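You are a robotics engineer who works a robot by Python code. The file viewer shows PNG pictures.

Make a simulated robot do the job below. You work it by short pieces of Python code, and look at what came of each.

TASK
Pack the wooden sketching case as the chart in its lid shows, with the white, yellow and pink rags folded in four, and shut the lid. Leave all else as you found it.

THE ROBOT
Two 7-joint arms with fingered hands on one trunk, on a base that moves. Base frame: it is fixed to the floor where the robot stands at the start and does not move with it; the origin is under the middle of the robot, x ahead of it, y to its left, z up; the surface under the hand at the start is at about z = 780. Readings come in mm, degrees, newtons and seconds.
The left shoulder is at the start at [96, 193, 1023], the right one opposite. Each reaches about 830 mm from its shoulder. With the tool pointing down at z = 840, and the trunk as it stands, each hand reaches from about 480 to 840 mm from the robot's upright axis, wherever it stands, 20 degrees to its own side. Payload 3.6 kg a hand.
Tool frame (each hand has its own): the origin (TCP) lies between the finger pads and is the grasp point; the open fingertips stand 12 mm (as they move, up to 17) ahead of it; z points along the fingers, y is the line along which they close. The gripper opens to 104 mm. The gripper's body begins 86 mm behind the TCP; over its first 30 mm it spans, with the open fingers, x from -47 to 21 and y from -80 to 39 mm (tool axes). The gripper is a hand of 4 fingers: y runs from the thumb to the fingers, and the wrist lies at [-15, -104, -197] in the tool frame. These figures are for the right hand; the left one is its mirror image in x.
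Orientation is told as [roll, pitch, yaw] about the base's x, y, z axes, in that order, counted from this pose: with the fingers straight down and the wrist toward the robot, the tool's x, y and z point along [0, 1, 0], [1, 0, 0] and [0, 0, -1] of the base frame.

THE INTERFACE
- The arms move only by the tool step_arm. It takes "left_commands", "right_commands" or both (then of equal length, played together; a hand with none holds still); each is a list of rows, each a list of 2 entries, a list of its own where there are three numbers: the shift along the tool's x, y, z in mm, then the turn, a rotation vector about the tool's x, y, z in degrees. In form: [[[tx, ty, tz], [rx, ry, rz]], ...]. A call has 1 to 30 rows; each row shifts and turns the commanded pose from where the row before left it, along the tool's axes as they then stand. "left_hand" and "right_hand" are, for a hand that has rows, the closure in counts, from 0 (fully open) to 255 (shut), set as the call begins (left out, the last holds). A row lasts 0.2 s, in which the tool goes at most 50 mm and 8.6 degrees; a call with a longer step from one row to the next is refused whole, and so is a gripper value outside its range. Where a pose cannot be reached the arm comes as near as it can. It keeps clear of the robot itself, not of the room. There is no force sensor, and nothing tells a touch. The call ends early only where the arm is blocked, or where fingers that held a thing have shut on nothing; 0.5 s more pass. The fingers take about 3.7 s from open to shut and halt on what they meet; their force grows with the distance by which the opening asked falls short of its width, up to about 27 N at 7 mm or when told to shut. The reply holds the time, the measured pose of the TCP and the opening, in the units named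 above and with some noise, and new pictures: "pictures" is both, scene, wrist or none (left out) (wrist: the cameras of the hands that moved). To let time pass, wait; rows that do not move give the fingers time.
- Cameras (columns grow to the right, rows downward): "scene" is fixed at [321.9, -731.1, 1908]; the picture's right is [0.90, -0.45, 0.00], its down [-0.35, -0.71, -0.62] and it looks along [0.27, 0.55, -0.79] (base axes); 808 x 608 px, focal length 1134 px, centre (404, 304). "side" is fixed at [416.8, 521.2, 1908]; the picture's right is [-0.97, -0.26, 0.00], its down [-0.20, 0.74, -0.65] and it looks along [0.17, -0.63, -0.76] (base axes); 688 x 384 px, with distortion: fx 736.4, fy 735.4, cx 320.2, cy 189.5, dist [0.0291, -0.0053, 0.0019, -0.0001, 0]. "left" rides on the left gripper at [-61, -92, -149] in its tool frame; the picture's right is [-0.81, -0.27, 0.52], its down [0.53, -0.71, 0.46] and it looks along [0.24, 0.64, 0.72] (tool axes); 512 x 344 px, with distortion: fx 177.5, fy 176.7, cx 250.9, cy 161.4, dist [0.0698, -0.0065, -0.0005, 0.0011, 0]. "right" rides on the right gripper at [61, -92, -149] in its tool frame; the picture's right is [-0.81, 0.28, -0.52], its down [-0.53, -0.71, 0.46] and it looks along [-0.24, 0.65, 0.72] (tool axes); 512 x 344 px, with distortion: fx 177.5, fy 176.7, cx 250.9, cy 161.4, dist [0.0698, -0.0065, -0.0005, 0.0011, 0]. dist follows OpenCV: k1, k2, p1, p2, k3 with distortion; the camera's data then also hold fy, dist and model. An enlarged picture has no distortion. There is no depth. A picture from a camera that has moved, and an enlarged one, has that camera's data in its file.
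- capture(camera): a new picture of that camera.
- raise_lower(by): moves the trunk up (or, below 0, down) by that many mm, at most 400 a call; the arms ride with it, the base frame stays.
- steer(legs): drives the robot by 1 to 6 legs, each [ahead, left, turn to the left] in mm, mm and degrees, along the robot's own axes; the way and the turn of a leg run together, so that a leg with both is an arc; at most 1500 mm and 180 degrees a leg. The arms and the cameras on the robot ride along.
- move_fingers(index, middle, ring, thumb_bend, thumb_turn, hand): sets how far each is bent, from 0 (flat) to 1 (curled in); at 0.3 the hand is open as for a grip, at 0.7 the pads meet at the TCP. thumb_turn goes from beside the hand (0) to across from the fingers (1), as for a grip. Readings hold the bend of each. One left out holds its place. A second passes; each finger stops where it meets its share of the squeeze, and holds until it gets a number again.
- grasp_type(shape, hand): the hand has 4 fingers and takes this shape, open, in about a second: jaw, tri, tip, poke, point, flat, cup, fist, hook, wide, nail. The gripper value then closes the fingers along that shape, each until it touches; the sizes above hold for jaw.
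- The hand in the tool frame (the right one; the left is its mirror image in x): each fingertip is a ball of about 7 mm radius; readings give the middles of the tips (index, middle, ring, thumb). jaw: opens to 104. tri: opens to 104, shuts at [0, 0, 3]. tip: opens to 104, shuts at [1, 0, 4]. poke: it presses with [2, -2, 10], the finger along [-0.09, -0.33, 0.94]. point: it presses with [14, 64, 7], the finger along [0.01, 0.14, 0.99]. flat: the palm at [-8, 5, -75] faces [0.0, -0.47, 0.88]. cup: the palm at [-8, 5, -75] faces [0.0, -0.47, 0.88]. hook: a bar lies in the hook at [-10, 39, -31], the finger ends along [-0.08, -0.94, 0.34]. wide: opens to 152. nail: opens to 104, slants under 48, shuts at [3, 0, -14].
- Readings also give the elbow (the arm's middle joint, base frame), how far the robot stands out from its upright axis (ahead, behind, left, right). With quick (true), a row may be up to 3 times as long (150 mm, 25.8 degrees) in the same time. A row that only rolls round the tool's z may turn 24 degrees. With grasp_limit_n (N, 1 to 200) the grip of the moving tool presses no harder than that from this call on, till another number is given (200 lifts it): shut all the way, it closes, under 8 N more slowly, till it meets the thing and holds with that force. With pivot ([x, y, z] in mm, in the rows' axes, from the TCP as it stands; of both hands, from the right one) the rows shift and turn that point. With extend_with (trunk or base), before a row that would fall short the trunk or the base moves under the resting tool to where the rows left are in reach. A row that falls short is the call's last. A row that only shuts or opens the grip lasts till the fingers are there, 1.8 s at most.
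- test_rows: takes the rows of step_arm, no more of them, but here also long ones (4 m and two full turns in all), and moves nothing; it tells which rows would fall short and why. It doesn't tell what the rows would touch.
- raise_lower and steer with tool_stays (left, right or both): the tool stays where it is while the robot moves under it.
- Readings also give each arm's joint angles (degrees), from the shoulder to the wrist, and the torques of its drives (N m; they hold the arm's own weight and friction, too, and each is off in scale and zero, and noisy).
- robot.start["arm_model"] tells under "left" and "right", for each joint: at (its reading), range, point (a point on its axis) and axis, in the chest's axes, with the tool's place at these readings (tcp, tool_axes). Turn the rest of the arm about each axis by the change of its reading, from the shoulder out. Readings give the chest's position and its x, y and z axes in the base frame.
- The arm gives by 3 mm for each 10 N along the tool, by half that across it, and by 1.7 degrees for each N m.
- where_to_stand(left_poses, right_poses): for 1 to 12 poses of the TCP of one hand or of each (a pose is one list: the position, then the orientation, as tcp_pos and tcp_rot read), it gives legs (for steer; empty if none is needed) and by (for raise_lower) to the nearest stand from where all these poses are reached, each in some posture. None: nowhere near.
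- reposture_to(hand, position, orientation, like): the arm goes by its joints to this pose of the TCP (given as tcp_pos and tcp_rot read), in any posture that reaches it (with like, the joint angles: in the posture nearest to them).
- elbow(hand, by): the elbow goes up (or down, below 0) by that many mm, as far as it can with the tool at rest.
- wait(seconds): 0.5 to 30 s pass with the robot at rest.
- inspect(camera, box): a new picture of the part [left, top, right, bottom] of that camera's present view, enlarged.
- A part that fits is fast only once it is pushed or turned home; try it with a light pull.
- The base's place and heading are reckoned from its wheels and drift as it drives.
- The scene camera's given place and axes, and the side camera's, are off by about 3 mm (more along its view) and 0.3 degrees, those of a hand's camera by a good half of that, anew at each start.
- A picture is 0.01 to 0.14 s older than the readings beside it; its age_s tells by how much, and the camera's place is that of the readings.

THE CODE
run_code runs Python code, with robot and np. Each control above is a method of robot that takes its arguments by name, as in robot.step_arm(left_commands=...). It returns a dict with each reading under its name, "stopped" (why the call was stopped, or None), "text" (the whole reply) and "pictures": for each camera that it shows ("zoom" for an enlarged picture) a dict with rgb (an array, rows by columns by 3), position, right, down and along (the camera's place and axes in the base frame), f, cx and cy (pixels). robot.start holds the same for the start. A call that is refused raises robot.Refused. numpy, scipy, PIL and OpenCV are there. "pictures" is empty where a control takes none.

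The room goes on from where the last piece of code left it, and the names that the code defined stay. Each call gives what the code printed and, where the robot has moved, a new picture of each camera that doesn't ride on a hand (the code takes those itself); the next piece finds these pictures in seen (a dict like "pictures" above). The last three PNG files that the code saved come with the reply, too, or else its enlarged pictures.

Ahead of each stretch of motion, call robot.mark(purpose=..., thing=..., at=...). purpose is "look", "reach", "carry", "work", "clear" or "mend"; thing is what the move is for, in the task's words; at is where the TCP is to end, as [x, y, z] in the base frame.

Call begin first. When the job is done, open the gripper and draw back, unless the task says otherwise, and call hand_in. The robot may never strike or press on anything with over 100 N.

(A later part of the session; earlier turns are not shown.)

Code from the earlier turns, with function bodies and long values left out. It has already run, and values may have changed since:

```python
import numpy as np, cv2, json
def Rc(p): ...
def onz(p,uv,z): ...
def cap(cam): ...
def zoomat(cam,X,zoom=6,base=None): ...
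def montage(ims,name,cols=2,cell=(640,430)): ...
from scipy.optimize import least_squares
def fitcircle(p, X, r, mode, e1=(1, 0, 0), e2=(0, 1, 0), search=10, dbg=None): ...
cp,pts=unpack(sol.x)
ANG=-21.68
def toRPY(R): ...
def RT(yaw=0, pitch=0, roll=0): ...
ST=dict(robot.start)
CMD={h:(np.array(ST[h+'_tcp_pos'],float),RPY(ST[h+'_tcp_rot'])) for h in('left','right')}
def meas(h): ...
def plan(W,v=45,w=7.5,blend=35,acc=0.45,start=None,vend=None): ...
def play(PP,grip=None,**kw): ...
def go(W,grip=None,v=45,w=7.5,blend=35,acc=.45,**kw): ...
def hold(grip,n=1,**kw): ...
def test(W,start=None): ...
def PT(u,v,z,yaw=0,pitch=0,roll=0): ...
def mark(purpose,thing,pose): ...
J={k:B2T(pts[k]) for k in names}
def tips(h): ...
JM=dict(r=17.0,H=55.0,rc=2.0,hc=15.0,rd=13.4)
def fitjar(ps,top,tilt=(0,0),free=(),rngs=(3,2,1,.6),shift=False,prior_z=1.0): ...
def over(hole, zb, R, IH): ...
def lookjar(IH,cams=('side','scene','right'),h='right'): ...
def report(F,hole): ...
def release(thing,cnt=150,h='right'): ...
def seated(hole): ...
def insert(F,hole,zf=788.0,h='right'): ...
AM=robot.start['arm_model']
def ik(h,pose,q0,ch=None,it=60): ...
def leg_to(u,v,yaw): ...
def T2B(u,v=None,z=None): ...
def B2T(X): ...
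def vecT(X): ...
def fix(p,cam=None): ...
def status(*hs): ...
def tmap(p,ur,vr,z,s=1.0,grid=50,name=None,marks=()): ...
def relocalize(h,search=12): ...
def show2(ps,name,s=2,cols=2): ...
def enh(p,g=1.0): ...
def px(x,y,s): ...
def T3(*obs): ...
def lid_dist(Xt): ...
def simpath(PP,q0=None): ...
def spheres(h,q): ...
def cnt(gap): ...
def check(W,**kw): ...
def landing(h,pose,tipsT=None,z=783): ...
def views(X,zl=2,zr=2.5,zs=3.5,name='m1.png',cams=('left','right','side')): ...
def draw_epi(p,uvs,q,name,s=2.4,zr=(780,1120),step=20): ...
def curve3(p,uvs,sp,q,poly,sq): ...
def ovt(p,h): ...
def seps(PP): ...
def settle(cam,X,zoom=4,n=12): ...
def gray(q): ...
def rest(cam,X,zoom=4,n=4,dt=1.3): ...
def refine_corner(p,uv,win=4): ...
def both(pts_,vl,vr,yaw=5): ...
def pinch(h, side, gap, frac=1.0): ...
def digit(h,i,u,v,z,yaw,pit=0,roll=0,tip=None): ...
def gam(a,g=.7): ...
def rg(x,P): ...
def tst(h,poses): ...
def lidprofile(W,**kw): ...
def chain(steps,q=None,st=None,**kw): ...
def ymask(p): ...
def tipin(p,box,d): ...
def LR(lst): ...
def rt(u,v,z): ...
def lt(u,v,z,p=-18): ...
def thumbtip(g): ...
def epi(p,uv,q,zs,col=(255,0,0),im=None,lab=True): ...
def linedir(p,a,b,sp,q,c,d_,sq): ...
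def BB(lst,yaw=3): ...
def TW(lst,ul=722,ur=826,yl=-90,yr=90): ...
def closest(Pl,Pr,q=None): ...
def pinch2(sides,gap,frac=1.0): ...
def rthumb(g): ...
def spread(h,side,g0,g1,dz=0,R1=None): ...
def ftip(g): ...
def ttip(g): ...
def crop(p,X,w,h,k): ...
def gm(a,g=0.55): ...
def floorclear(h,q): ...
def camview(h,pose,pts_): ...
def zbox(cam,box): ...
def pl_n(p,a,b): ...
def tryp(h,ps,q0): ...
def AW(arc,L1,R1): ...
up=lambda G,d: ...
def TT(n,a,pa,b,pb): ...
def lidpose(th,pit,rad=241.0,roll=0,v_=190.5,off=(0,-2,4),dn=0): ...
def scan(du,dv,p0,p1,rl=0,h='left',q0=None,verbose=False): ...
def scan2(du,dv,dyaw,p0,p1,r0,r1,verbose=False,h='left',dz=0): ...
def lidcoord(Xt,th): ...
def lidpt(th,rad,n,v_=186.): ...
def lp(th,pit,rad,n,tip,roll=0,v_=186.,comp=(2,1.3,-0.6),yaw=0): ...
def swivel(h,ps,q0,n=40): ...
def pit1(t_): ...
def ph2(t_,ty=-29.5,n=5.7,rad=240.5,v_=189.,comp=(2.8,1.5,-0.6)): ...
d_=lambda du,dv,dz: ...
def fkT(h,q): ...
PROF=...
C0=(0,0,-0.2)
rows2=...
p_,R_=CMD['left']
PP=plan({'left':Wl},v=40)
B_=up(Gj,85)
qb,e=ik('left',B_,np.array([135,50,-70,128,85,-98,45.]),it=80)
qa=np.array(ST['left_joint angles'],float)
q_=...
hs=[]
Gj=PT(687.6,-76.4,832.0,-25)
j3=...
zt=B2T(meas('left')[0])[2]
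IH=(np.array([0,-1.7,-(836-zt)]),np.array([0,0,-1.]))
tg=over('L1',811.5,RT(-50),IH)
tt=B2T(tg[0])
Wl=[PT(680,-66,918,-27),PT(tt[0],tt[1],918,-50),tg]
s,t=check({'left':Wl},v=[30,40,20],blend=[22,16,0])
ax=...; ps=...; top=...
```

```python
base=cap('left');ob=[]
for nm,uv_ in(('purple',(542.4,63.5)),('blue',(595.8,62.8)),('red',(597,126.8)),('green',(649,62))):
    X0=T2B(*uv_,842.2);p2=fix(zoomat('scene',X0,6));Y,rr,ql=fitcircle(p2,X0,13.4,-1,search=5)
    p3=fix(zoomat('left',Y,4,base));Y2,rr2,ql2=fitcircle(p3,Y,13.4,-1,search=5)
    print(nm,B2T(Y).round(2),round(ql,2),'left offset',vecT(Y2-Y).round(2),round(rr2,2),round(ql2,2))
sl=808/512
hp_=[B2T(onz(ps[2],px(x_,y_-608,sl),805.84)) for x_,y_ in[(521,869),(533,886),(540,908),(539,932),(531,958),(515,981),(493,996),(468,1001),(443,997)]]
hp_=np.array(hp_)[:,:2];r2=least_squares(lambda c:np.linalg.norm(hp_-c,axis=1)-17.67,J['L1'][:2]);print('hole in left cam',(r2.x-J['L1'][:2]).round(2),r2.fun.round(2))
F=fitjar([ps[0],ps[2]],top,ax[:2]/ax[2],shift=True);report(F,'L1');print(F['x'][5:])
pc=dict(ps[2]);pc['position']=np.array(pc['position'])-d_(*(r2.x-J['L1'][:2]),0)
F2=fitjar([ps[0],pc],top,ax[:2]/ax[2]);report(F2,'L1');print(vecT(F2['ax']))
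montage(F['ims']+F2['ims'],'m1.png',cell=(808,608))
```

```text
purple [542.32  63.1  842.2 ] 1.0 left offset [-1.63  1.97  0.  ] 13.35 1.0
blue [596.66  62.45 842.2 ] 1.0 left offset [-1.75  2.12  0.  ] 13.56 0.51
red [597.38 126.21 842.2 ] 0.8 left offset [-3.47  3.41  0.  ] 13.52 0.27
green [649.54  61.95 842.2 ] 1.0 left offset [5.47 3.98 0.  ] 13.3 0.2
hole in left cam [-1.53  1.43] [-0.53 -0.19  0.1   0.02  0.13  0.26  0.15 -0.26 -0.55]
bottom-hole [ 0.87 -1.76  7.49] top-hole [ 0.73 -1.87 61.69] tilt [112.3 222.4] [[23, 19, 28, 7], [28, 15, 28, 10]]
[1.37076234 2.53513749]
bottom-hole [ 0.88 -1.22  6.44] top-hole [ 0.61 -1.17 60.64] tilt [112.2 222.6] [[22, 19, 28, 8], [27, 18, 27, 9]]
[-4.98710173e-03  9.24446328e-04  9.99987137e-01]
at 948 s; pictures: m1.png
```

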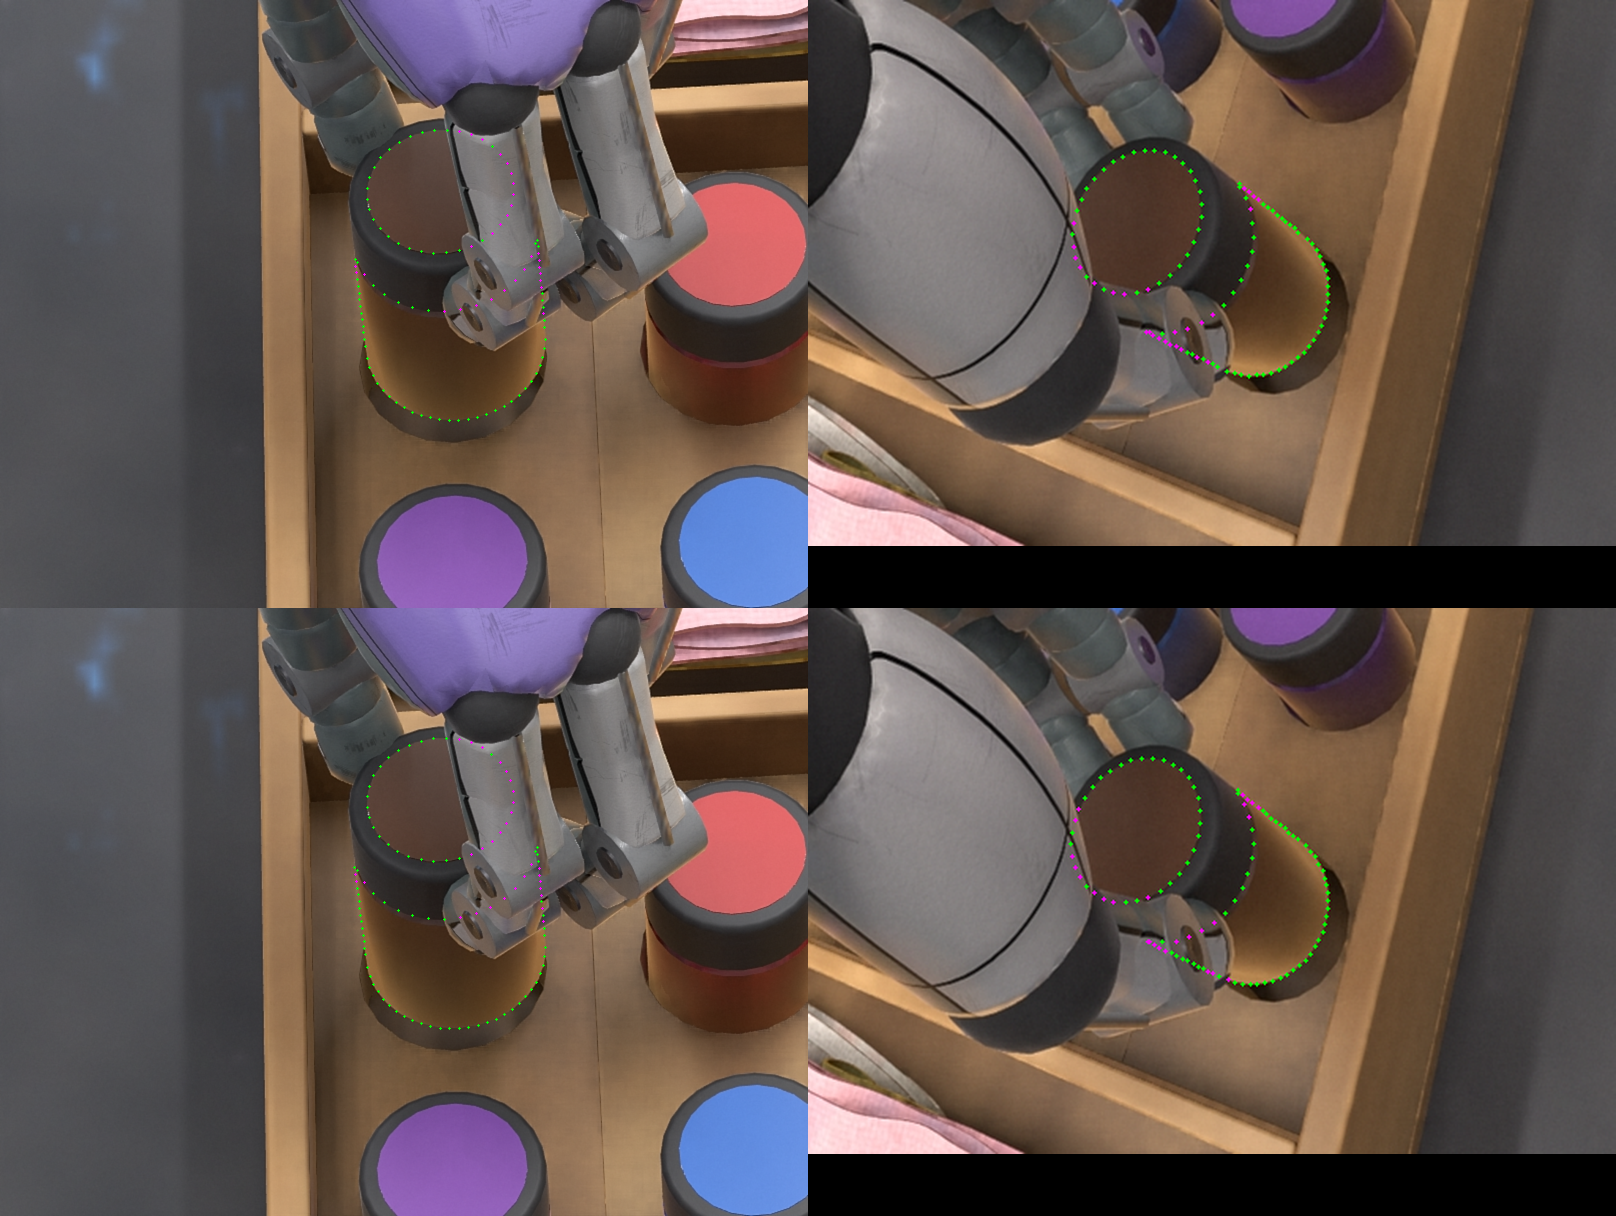

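```python
print(F2)
status()
```

```text
{'top': array([549.82336957, -81.55614724, 866.35336587]), 'ax': array([-0.00431676,  0.00266296,  0.99998714]), 'M': {'r': 16.92, 'H': 54.2, 'rc': 2.7, 'hc': 14.05, 'rd': 13.4}, 'ims': [array([[[ 92,  92,  97],
        [ 96,  97, 102],
        [ 98,  99, 104],
        ...,
        [255, 213, 221],
        [255, 209, 217],
        [254, 204, 212]],

       [[ 93,  95, 100],
        [ 96,  97, 102],
        [ 95,  96, 101],
        ...,
        [255, 212, 220],
        [254, 208, 216],
        [253, 205, 213]],

       [[ 93,  94, 100],
        [ 94,  95, 100],
        [ 94,  95, 100],
        ...,
        [254, 213, 220],
        [254, 211, 219],
        [254, 208, 217]],

       ...,

       [[ 87,  87,  89],
        [ 86,  86,  89],
        [ 85,  86,  89],
        ...,
        [ 91,  90,  92],
        [ 83,  83,  85],
        [ 78,  77,  79]],

       [[ 86,  86,  88],
        [ 84,  85,  87],
        [ 85,  86,  88],
        ...,
        [ 79,  78,  80],
        [ 74,  74,  76],
        [ 69,  69,  71]],

       [[ 87,  87,  89],
        [ 84,  84,  87],
        [ 84,  83,  86],
        ...,
        [ 70,  69,  71],
        [ 68,  67,  69],
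        [ 65,  66,  68]]], shape=(608, 808, 3), dtype=uint8), array([[[ 47,  42,  47],
        [ 50,  47,  49],
        [ 51,  49,  49],
        ...,
        [ 75,  73,  74],
        [ 74,  74,  75],
        [ 78,  76,  77]],

       [[ 48,  45,  48],
        [ 51,  48,  50],
        [ 51,  48,  50],
        ...,
        [ 78,  76,  76],
        [ 78,  76,  76],
        [ 78,  76,  76]],

       [[ 44,  42,  45],
        [ 45,  43,  46],
        [ 49,  46,  48],
        ...,
        [ 76,  75,  74],
        [ 77,  74,  75],
        [ 80,  76,  77]],

       ...,

       [[255, 219, 225],
        [254, 216, 223],
        [252, 217, 223],
        ...,
        [ 85,  83,  84],
        [ 86,  84,  85],
        [ 87,  84,  83]],

       [[255, 218, 226],
        [255, 218, 224],
        [254, 220, 225],
        ...,
        [ 85,  82,  84],
        [ 85,  81,  84],
        [ 86,  83,  82]],

       [[254, 217, 223],
        [254, 218, 223],
        [252, 218, 222],
        ...,
        [ 84,  81,  83],
        [ 86,  82,  84],
        [ 84,  81,  81]]], shape=(346, 512, 3), dtype=uint8)], 'inl': [[22, 19, 28, 8], [27, 18, 27, 9]], 'x': array([ 5.49823370e+02, -8.15561472e+01,  8.66353366e+02, -4.31681912e-03,
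        2.66299063e-03])}
left T [544.4 126.7 862. ] rpy [  0.1   0.2 -50. ] err [-0.2  0.4 -0.1] [ 0.2 -0.  -0. ] gap 25.7 q [11.5, 59.5, 57.6, 118.8, 102.3, -98.8, -36.7] elb [253. 198. 893.]
right T [ 664.4 -604.4  909.2] rpy [ 0.1 -0.3 10. ] err [-0.6  0.6 -0.8] [ 0.  -0.3 -0. ] gap 43.7 q [-20.9, 88.8, 75.0, 126.3, 83.3, -70.8, 27.5] elb [ 323. -781. 1029.]
t 947.5 stopped None
at 948 s; pictures: none, as the robot has not moved
```

```python
b=F2['top']-F2['ax']*JM['H'];print(B2T(b)-J['L1'], vecT(b-pts['L1']), B2T(CMD['left'][0]))
import PIL.Image as Im
a=zoomat('scene',pts['L1']+[0,0,20],6);Im.fromarray(a['rgb']).save('a.png')
c=cap('left');Im.fromarray(c['rgb']).resize((1024,688)).save('b.png')
```

```text
[ 0.87718033 -1.22338037  6.44430821] [ 0.87718033 -1.22338037  6.44430821] [544.62273894 126.24772445 862.16049034]
at 948 s; pictures: a.png, b.png
```

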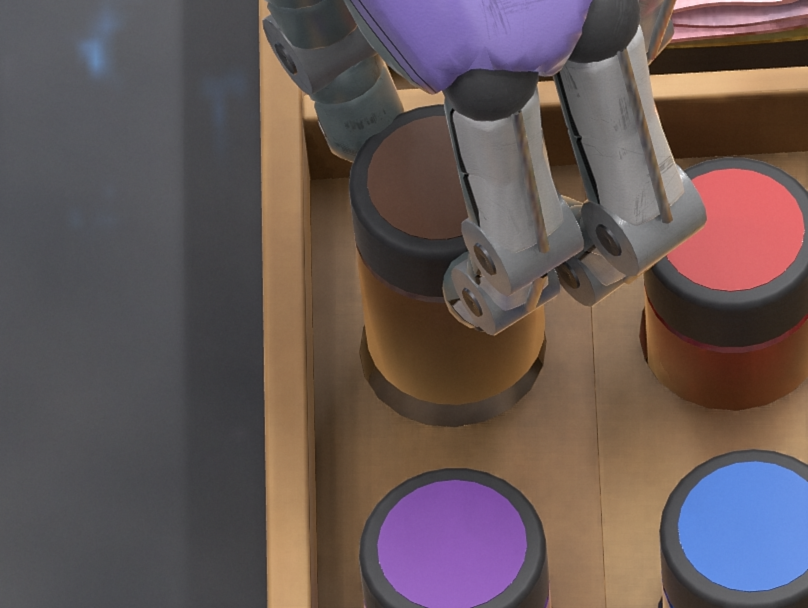

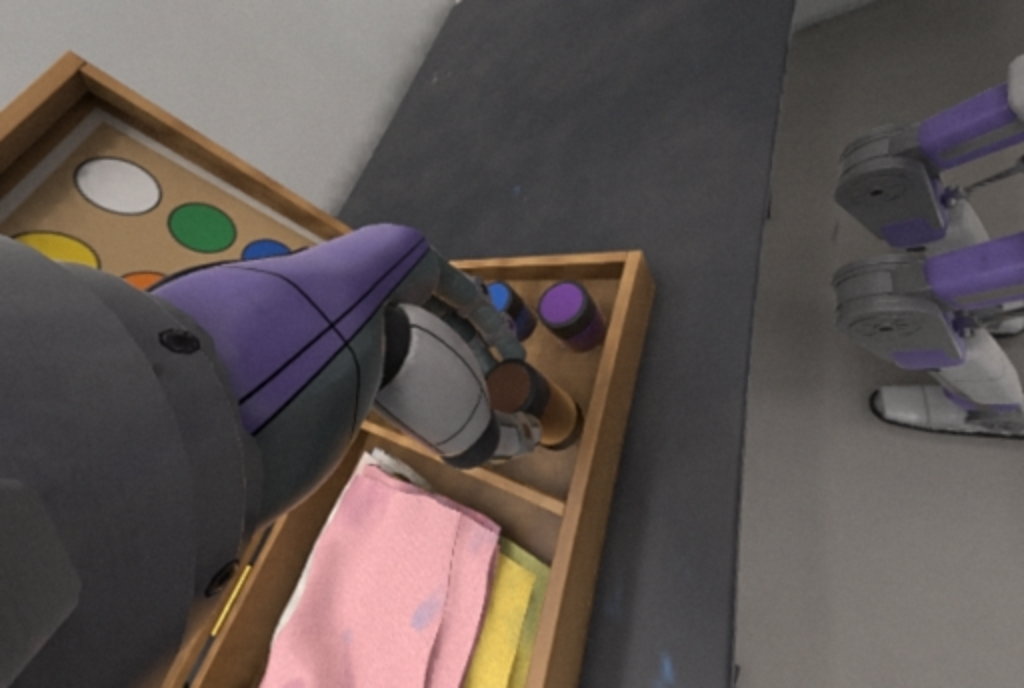

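```python
mark('carry','brown paint jar',CMD['left'][0]-[0,0,24])
insert(F2,'L1',h='left')
status('left')
print(seated('L1'))
a=zoomat('scene',pts['L1']+[0,0,20],6);Im.fromarray(a['rgb']).save('a.png')
c=cap('left');Im.fromarray(c['rgb']).resize((1024,688)).save('b.png')
```

```text
left T [543.2 128.1 838.1] rpy [  0.    0.2 -50. ] err [-0.6  0.7  0.1] [ 0.2  0.1 -0. ] gap 25.7 q [10.3, 56.6, 55.8, 119.0, 99.7, -97.5, -39.5] elb [245. 190. 881.]
t 948.8 stopped None
seat [(array([1.9, 2.4]), np.float64(0.26)), (array([-0.6,  0.3]), np.float64(0.61))]
True
at 949 s; pictures: scene, side, a.png, b.png
```

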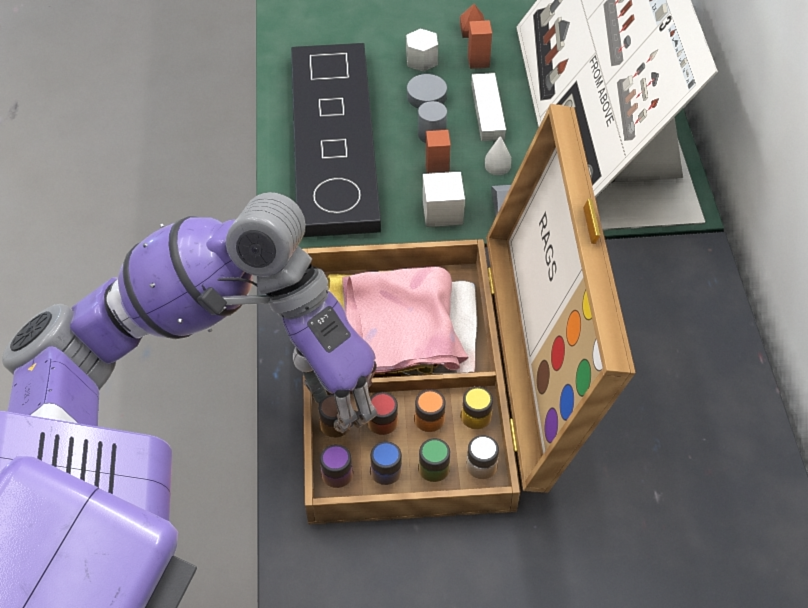

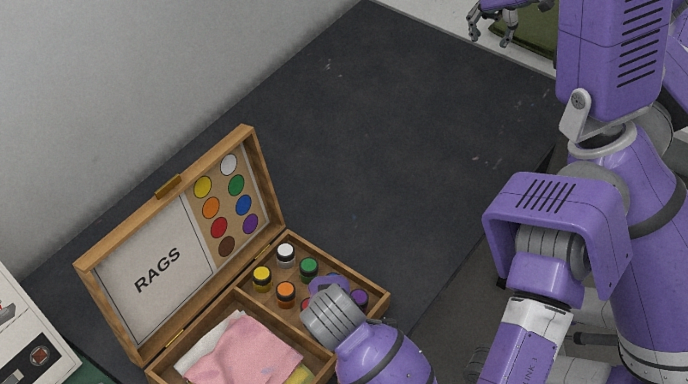

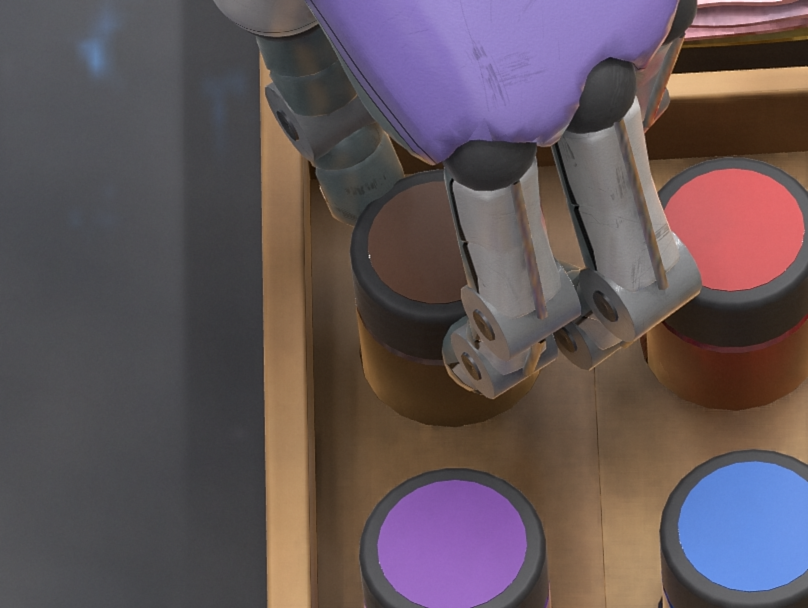

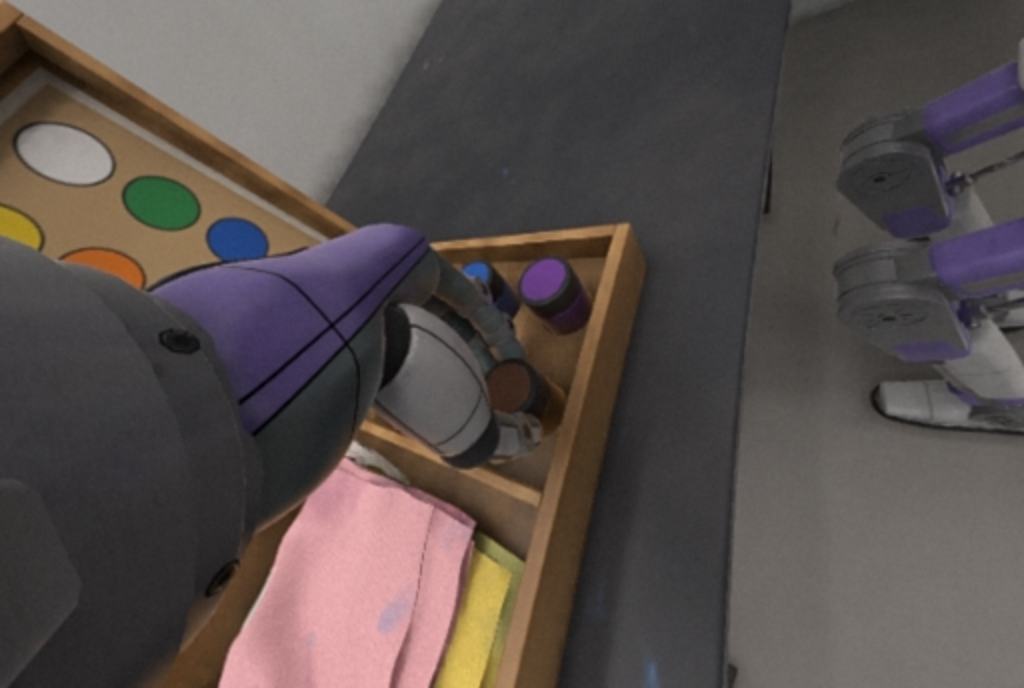

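```python
print(PROF)
print(len(rows2))
pre=lp(105,9,266,14.6,(0,0,4),3,188,comp=C0);print(B2T(pre[0]),C0)
```

```text
[(106, 9.8, 0, 3), (85, -7, 0, 3), (66, -21, 0, 3), (60, -25, 0, 2), (50, -29, -2, 0), (40, -31, -6, -3), (30, -32, -10, -6), (20, -33, -13, -8), (10, -35, -16, -10), (0, -38, -18, -12), (-5, -38, -18, -12)]
22
[ 824.81739805  186.47857719 1083.90285073] (0, 0, -0.2)
at 949 s; pictures: none, as the robot has not moved
```

```python
cur=CMD['left']
A1=up(cur,70)
A2=PT(660,190,1040,-15,0,0)
A3=(T2B(775,200,1108),pre[1])
G0=lp(105,9,241,16.5,(0,0,4),3,188,comp=C0)
arc=[ph2(t,ty=-15.3,rad=240.3,v_=188,comp=C0) for t in (100,85,66)]+[ph2(t,v_=188,comp=C0,rad=240.3) for t in (50,40,30,20,10,0)]
Wp=[A1,A2,A3,pre,G0]+arc
print(test({'left':Wp}))
q=np.array(ST['left_joint angles'],float)
print(AM['left']['range'])
for ps in Wp:
    q,e=ik('left',ps,q,it=100);print(B2T(ps[0]).round(),q.round(),round(e,1),B2T(fkT('left',q)[2][3]).round(),floorclear('left',q)[:1])
```

```text
every row is in reach
left fingertips at the last pose, as now bent (base frame): [[556.0, -35.0, 864.0], [568.0, -24.0, 861.0], [543.0, 37.0, 897.0], [537.0, -8.0, 838.0]]
[[-66.0, 170.0], [-23.0, 147.0], [-147.0, 147.0], [2.0, 144.0], [-164.0, 164.0], [-115.0, 115.0], [-172.0, 172.0]]
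[544. 127. 908.] [  14.   65.   61.  117.  107. -102.  -32.] 0.0 [268. 210. 918.] [(78, 19)]
[ 660.  190. 1040.] [ 16.  95.  57.  91. 102. -89.  -7.] 0.0 [ 330.  226. 1065.] [(210, 19)]
[ 775.  200. 1108.] [ -3. 132.  53.  44. 112. -87. -12.] 0.0 [ 455.  133. 1188.] [(235, 0)]
[ 825.  186. 1084.] [-14. 141.  56.  28. 116. -85. -17.] 0.0 [ 509.   94. 1175.] [(225, 1)]
[ 820.  187. 1059.] [-12. 135.  54.  41. 114. -80. -11.] 0.0 [ 486.  121. 1169.] [(227, 1)]
[ 804.  187. 1064.] [ -5. 128.  53.  55. 111. -76.  -5.] 0.0 [ 450.  150. 1169.] [(233, 0)]
[ 741.  188. 1072.] [ 14. 107.  50.  86.  97. -73.   7.] 0.0 [ 357.  209. 1120.] [(236, 0)]
[ 662.  189. 1057.] [ 30.  78.  55. 112.  80. -83.  10.] 0.0 [309. 227. 983.] [(188, 4)]
[ 615.  189. 1032.] [ 33.  61.  65. 121.  81. -89.   2.] 0.0 [301. 202. 894.] [(133, 4)]
[ 584.  188. 1004.] [ 33.  52.  71. 121.  87. -93.  -6.] 0.0 [295. 180. 853.] [(117, 4)]
[559. 187. 970.] [ 32.  45.  75. 119.  93. -97. -14.] 0.0 [288. 158. 824.] [(114, 4)]
[540. 186. 933.] [  31.   39.   78.  117.   97. -100.  -21.] 0.0 [279. 134. 799.] [(88, 20)]
[527. 185. 894.] [  30.   33.   78.  114.   99. -102.  -30.] 0.0 [273. 110. 779.] [(49, 20)]
[521. 185. 853.] [  29.   28.   78.  109.  101. -104.  -39.] 0.0 [271.  87. 762.] [(13, 20)]
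at 949 s; pictures: scene, side
```

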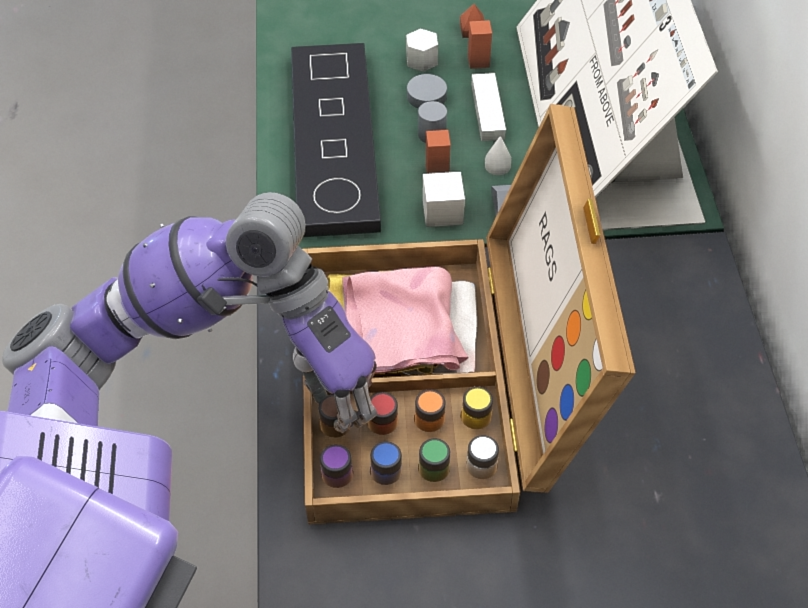

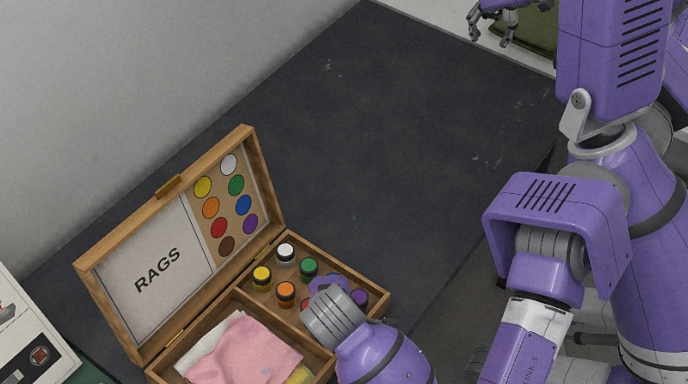

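```python
release('brown paint jar',cnt=150,h='left')
go({'left':[up(CMD['left'],70)]},v=25,acc=.5)
status('left')
print(seated('L1'))
a=zoomat('scene',pts['L1']+[0,0,20],6);Im.fromarray(a['rgb']).save('a.png')
W={'left':[PT(640,185,1040,-20,0,0),(T2B(775,200,1108),pre[1]),pre]}
check(W,v=[45,40,20],blend=[60,25,0])
```

```text
left T [543.2 128.  907.8] rpy [  0.1   0.2 -50. ] err [-0.6  0.5 -0.2] [ 0.2 -0.  -0. ] gap 42.5 q [14.1, 64.8, 61.1, 116.9, 107.3, -102.2, -32.3] elb [269. 210. 917.]
t 951.6 stopped None
seat [(array([-7.3,  0.9]), np.float64(0.33)), (array([-0.8,  0.2]), np.float64(0.87))]
True
{'ik': 0, 'lid': 42, 'arms': 389, 'wall': 184, 'q': {'left': array([-14., 141.,  57.,  28., 115., -85., -17.])}, 'elb': {'left': array([ 508.,   94., 1174.])}} every row is in reach
at 952 s; pictures: scene, side, a.png
```

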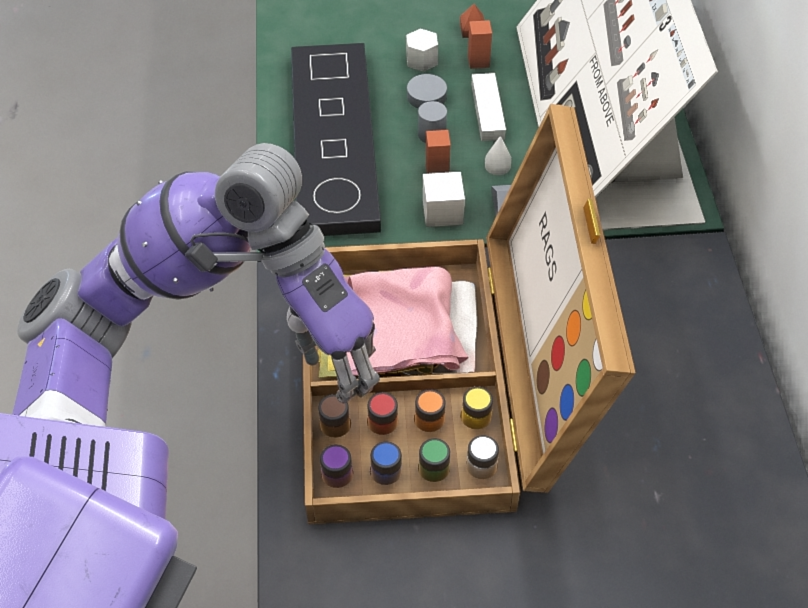

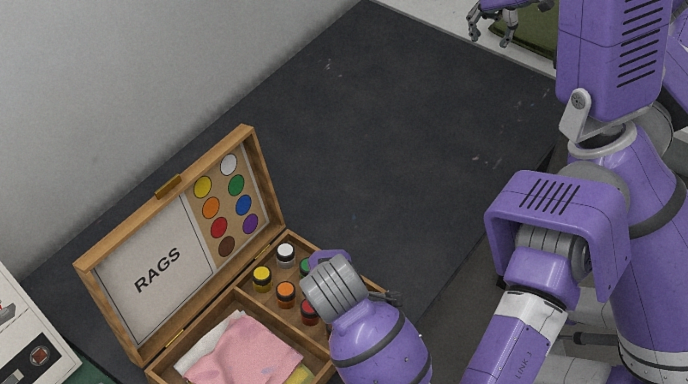

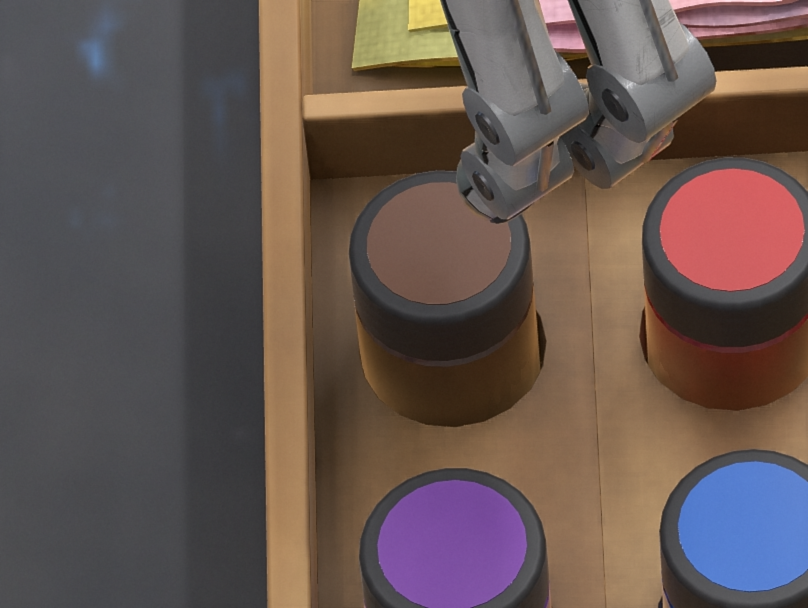

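```python
mark('reach','lid of the sketching case',G0)
go(W,grip={'left':cnt(15)},v=[45,40,20],blend=[60,25,0])
status('left')
print([lidcoord(B2T(t_),105).round(1) for t_ in tips('left')])
tb=T2B(*lidpt(105,240,15,188))
a=zoomat('scene',tb,5);Im.fromarray(a['rgb']).save('a.png')
b_=zoomat('side',tb,5);Im.fromarray(b_['rgb']).save('b.png')
c=cap('left');Im.fromarray(c['rgb']).resize((1024,688)).save('c.png')
```

```text
left T [ 824.7  186.2 1083. ] rpy [ 3.1  9.  -0.8] err [-0.2 -0.3 -0.9] [ 0.1 -0.   0.1] gap 14.8 q [-14.5, 140.8, 58.1, 28.6, 114.0, -85.3, -16.5] elb [ 508.   96. 1173.]
t 954.8 stopped None
[array([266. ,  29.7, 177. ]), array([266.8,  29.2, 195.1]), array([324.7,   1.3, 207.7]), array([264.5,  -0.3, 186.3])]
at 955 s; pictures: scene, side, a.png, b.png, c.png
```

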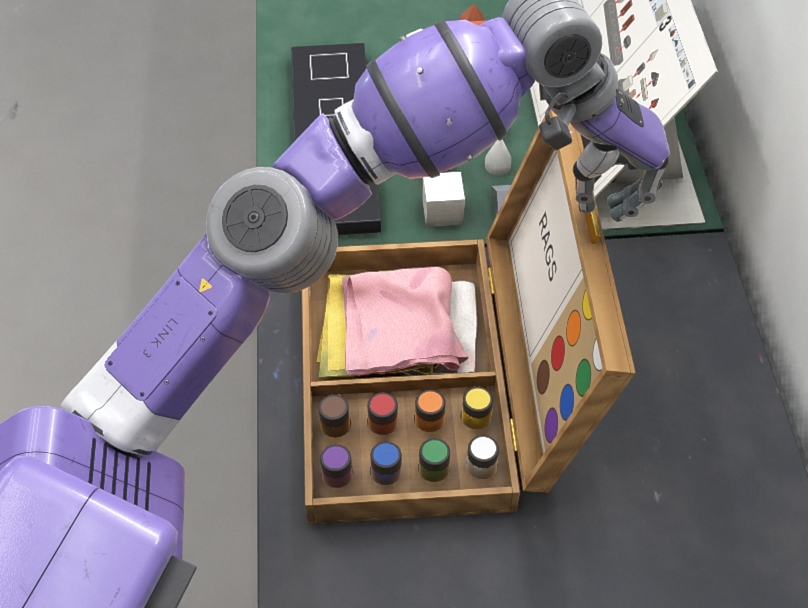

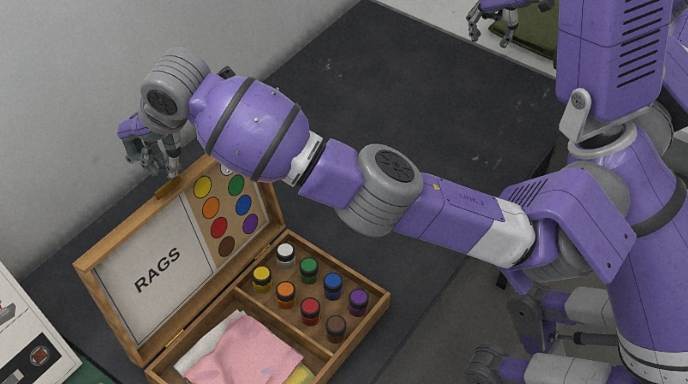

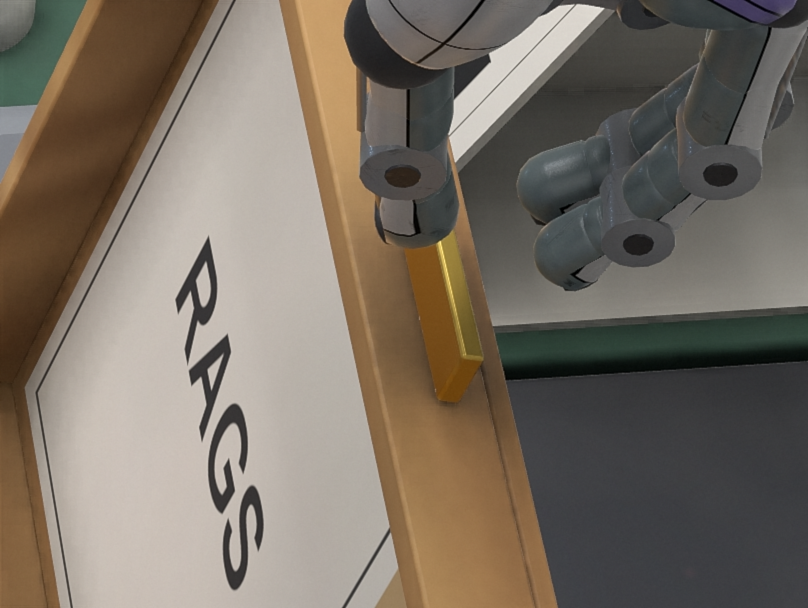

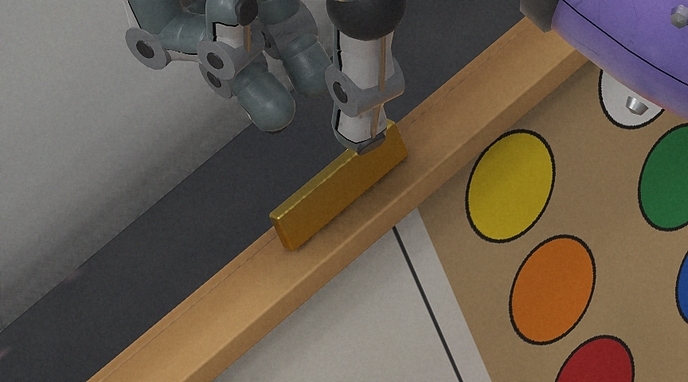

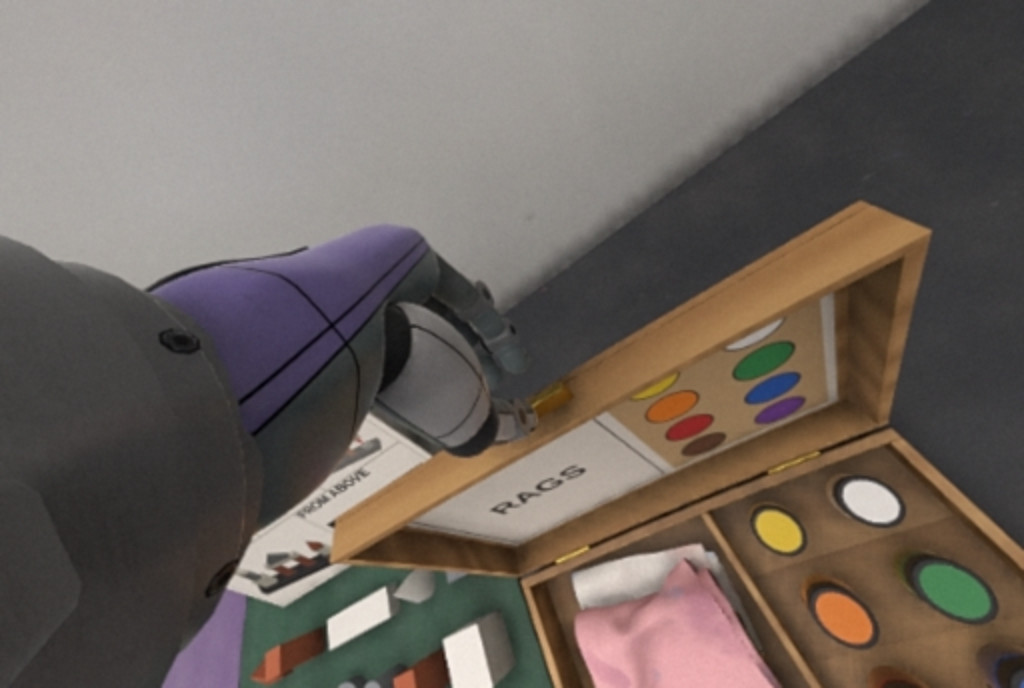

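```python
C1=(0.1,0.2,0.5)
G0=lp(105,9,241,16.5,(0,0,4),3,188,comp=C1)
go({'left':[G0]},v=9,acc=.6)
status('left')
print([lidcoord(B2T(t_),105).round(1) for t_ in tips('left')])
a=zoomat('scene',tb,5);Im.fromarray(a['rgb']).save('a.png')
b_=zoomat('side',tb,5);Im.fromarray(b_['rgb']).save('b.png')
for ps in rows2[::3]: print(B2T(ps[0]).round(1),(toRPY(ps[1])-[0,0,ANG]).round(1))
for t in (105,100,85,66,60):
    ps=ph2(t,ty=-15.3,rad=240.3,v_=188,comp=C1);print(t,B2T(ps[0]).round(1),(toRPY(ps[1])-[0,0,ANG]).round(1))
```

```text
left T [ 819.7  186.4 1058.8] rpy [ 3.1  9.  -0.7] err [-0.5 -0.3 -1.1] [ 0.1 -0.   0.2] gap 14.8 q [-12.4, 134.5, 56.7, 41.8, 112.0, -81.1, -10.6] elb [ 487.  123. 1167.]
t 956.0 stopped None
[array([241.4,  31.2, 177.3]), array([242.2,  30.7, 195.3]), array([300. ,   2.8, 207.9]), array([239.9,   1.2, 186.6])]
[ 636.5  189.  1045.5] [  1.3 -26.4  -1.6]
[ 652.1  189.  1053.4] [  2.4 -23.3  -0.9]
[ 683.3  188.4 1063.9] [  3.  -17.1  -0.9]
[ 719.6  187.9 1070.5] [  3.  -10.7  -0.9]
[ 755.2  187.3 1071.6] [ 3.  -4.3 -0.9]
[ 789.9  186.8 1067.5] [ 3.   2.3 -0.9]
[ 811.9  186.4 1062.3] [ 3.   6.5 -0.9]
[ 819.3  186.3 1060. ] [ 3.   8.  -0.9]
105 [ 824.7  186.4 1059. ] [ 3.   9.  -0.9]
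100 [ 804.2  186.7 1065.1] [ 3.   5.  -0.9]
85 [ 740.9  187.7 1072.5] [ 3.  -7.  -0.9]
66 [ 661.9  189.  1057.9] [  3.  -21.   -0.9]
60 [ 638.6  189.4 1047.9] [  2.  -25.   -0.9]
at 956 s; pictures: scene, side, a.png, b.png
```

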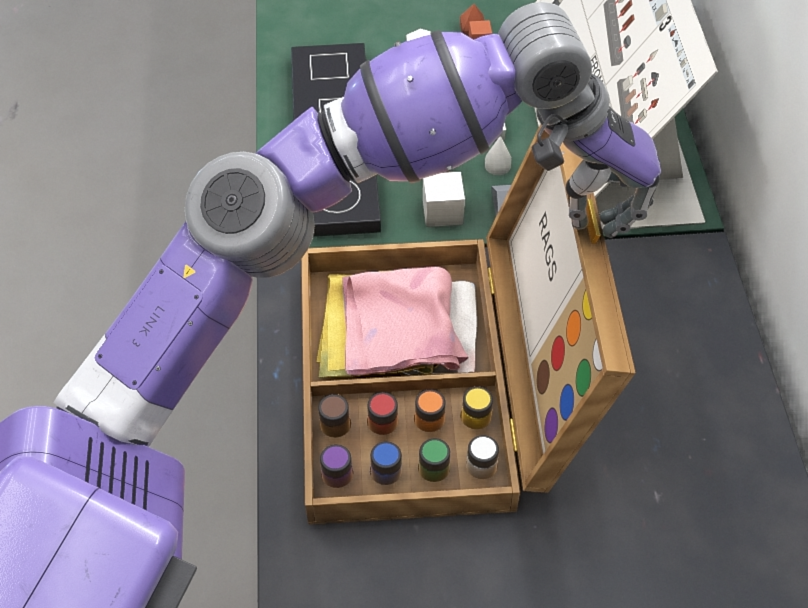

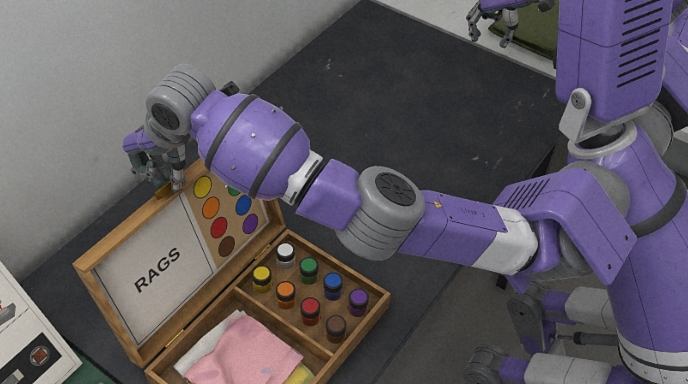

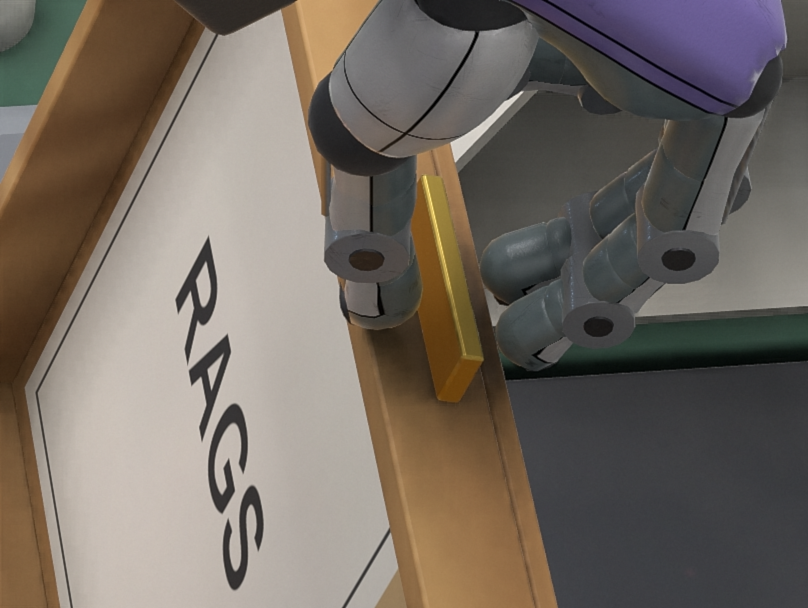

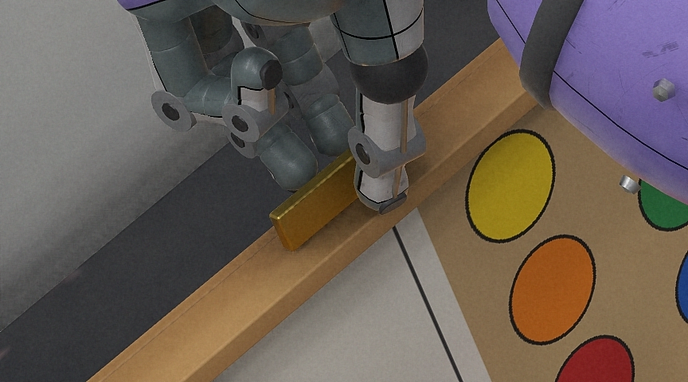

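```python
C2=(0.3,0.3,0.8)
def prof(t0,t1,vmax,a0,a1):
    sg=np.linspace(0,abs(t1-t0),2001);sm=(sg[1:]+sg[:-1])/2;tot=sg[-1]
    sp=np.minimum(vmax,np.minimum(np.sqrt(2*a0*sm),np.sqrt(2*a1*(tot-sm))));tt=np.r_[0,np.cumsum(np.diff(sg)/sp)]
    N=int(np.ceil(tt[-1]));return t0+np.sign(t1-t0)*np.interp(np.linspace(0,tt[-1],N+1)[1:],tt,sg)
ts=prof(103.8,64,3.2,.6,.7);print(ts.round(1))
rowsA=[ph2(t,ty=-15.3,rad=240.3,v_=188,comp=C2) for t in ts]
tt_=test({'left':rowsA});print(tt_[:200])
assert 'every row is in reach' in tt_
mark('work','lid of the sketching case',ph2(-0.6,v_=188,comp=C2,rad=240.3))
play({'left':rowsA})
status('left')
print([lidcoord(B2T(t_),64).round(1) for t_ in tips('left')])
tb=T2B(*lidpt(64,240,15,188))
a=zoomat('scene',tb,5);Im.fromarray(a['rgb']).save('a.png')
b_=zoomat('side',tb,5);Im.fromarray(b_['rgb']).save('b.png')
```

```text
[103.5 102.6 101.2  99.2  96.7  93.7  90.6  87.6  84.5  81.4  78.4  75.3
  72.2  69.3  67.   65.4  64.4  64. ]
every row is in reach
left fingertips at the last pose, as now bent (base frame): [[686.0, -77.0, 1056.0], [692.0, -60.0, 1057.0], [658.0, -32.0, 1104.0], [663.0, -58.0, 1046.0]]
left T [ 653.7  189.  1054.3] rpy [  2.7 -22.   -0.8] err [-0.5 -0.2 -0.8] [0.2 0.3 0.1] gap 16.4 q [23.9, 76.8, 62.1, 113.5, 80.9, -82.7, 9.8] elb [301. 227. 976.]
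t 959.9 stopped None
[array([237.2,  35.6, 179.8]), array([239.5,  36. , 197.1]), array([299.8,  17.8, 211.4]), array([240.8,   4.3, 189.6])]
at 960 s; pictures: scene, side, a.png, b.png
```

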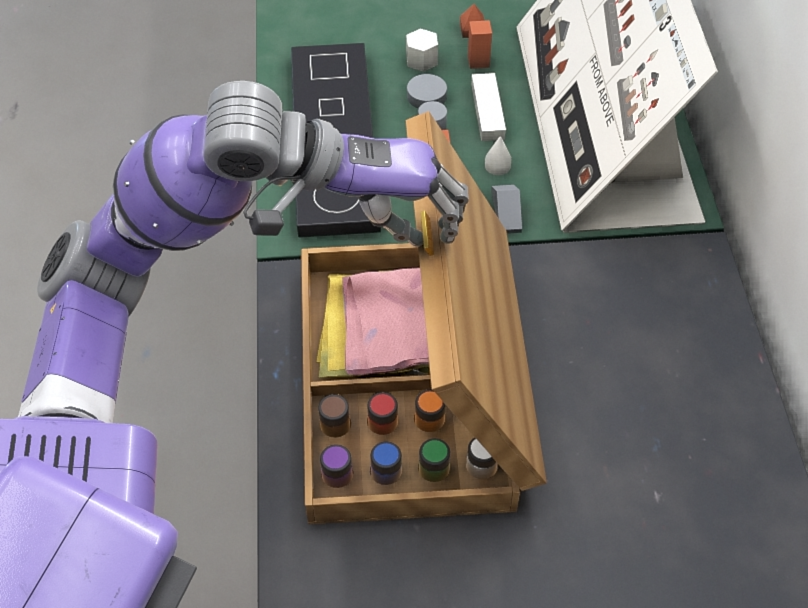

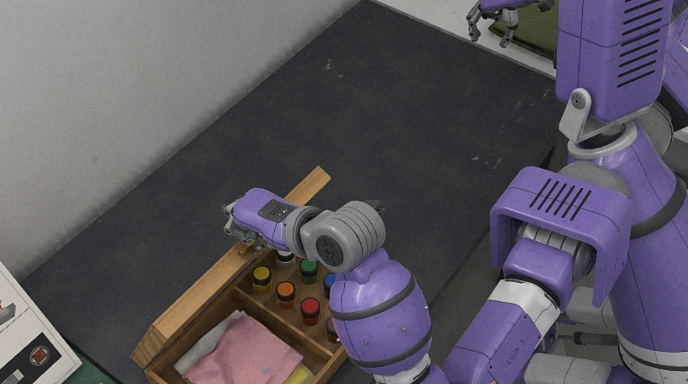

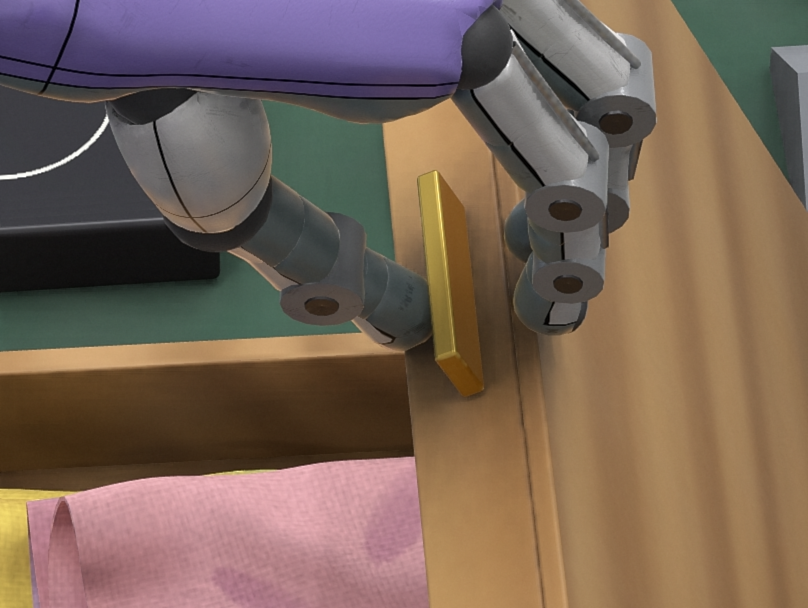

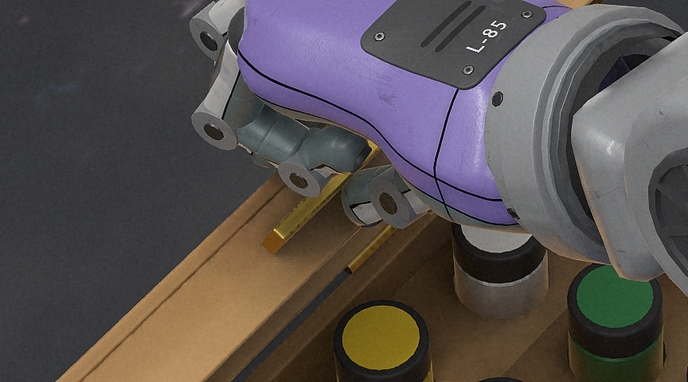

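```python
ts=prof(64,-0.6,3.5,.5,.3);print(ts.round(1),len(ts))
tys=np.interp(np.arange(1,len(ts)+1),[0,5],[-15.3,-29.5])
rowsB=[ph2(t,ty=y_,rad=240.3,v_=188,comp=C2) for t,y_ in zip(ts,tys)]
tt_=test({'left':rowsB[:30]});print(tt_[:200])
assert 'every row is in reach' in tt_ and len(rowsB)<=30
q=np.array(ST['left_joint angles'],float)
for ps in rowsB[::4]+rowsB[-1:]:
    q,e=ik('left',ps,q,it=100);print(B2T(ps[0]).round(),q.round(),round(e,1),floorclear('left',q))
play({'left':rowsB},grip={'left':cnt(44)})
status('left')
print([lidcoord(B2T(t_),0).round(1) for t_ in tips('left')])
tb=T2B(*lidpt(0,240,15,188))
a=zoomat('scene',tb,4);Im.fromarray(a['rgb']).save('a.png')
c=cap('left');Im.fromarray(c['rgb']).resize((1024,688)).save('c.png')
```

```text
[63.7 62.9 61.7 59.9 57.7 55.  51.8 48.3 44.9 41.4 38.  34.6 31.1 27.7
 24.2 20.8 17.4 14.3 11.5  9.   6.8  4.9  3.2  1.9  0.8  0.1 -0.4 -0.6] 28
every row is in reach
left fingertips at the last pose, as now bent (base frame): [[553.0, -33.0, 859.0], [566.0, -21.0, 857.0], [545.0, 33.0, 886.0], [541.0, -11.0, 839.0]]
[ 656.  189. 1056.] [ 24.  77.  62. 113.  81. -82.  10.] 0.0 [(191, 4), (204, 3), (204, 5)]
[ 643.  189. 1050.] [ 25.  71.  64. 116.  81. -82.   8.] 0.0 [(174, 4), (191, 3), (192, 5)]
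[ 599.  189. 1019.] [ 26.  58.  71. 121.  86. -87.  -2.] 0.0 [(143, 4), (162, 5), (163, 3)]
[562. 187. 975.] [ 26.  47.  76. 119.  95. -92. -13.] 0.0 [(130, 20), (136, 4), (146, 5)]
[536. 186. 924.] [ 25.  38.  78. 116. 100. -96. -24.] 0.0 [(78, 20), (104, 19), (106, 16)]
[525. 186. 882.] [ 24.  32.  78. 112. 103. -98. -34.] 0.0 [(37, 20), (61, 19), (69, 15)]
[522. 186. 858.] [ 25.  29.  77. 109. 104. -99. -39.] 0.0 [(16, 20), (37, 19), (44, 15)]
[521. 186. 852.] [ 25.  29.  77. 108. 104. -99. -40.] 0.0 [(12, 20), (31, 19), (38, 15)]
left T [520.1 186.  851.4] rpy [-11.9 -37.6 -18.8] err [-1.3  0.4 -0.3] [0.3 0.3 0.1] gap 44.9 q [22.8, 28.9, 76.6, 108.4, 104.4, -98.2, -40.4] elb [242.  93. 771.]
t 965.9 stopped None
[array([201.4,  40.8, 169.1]), array([194.3,  36.9, 184.8]), array([244.2,  59.2, 231.1]), array([241.9,   3.7, 192.4])]
at 966 s; pictures: scene, side, a.png, c.png
```

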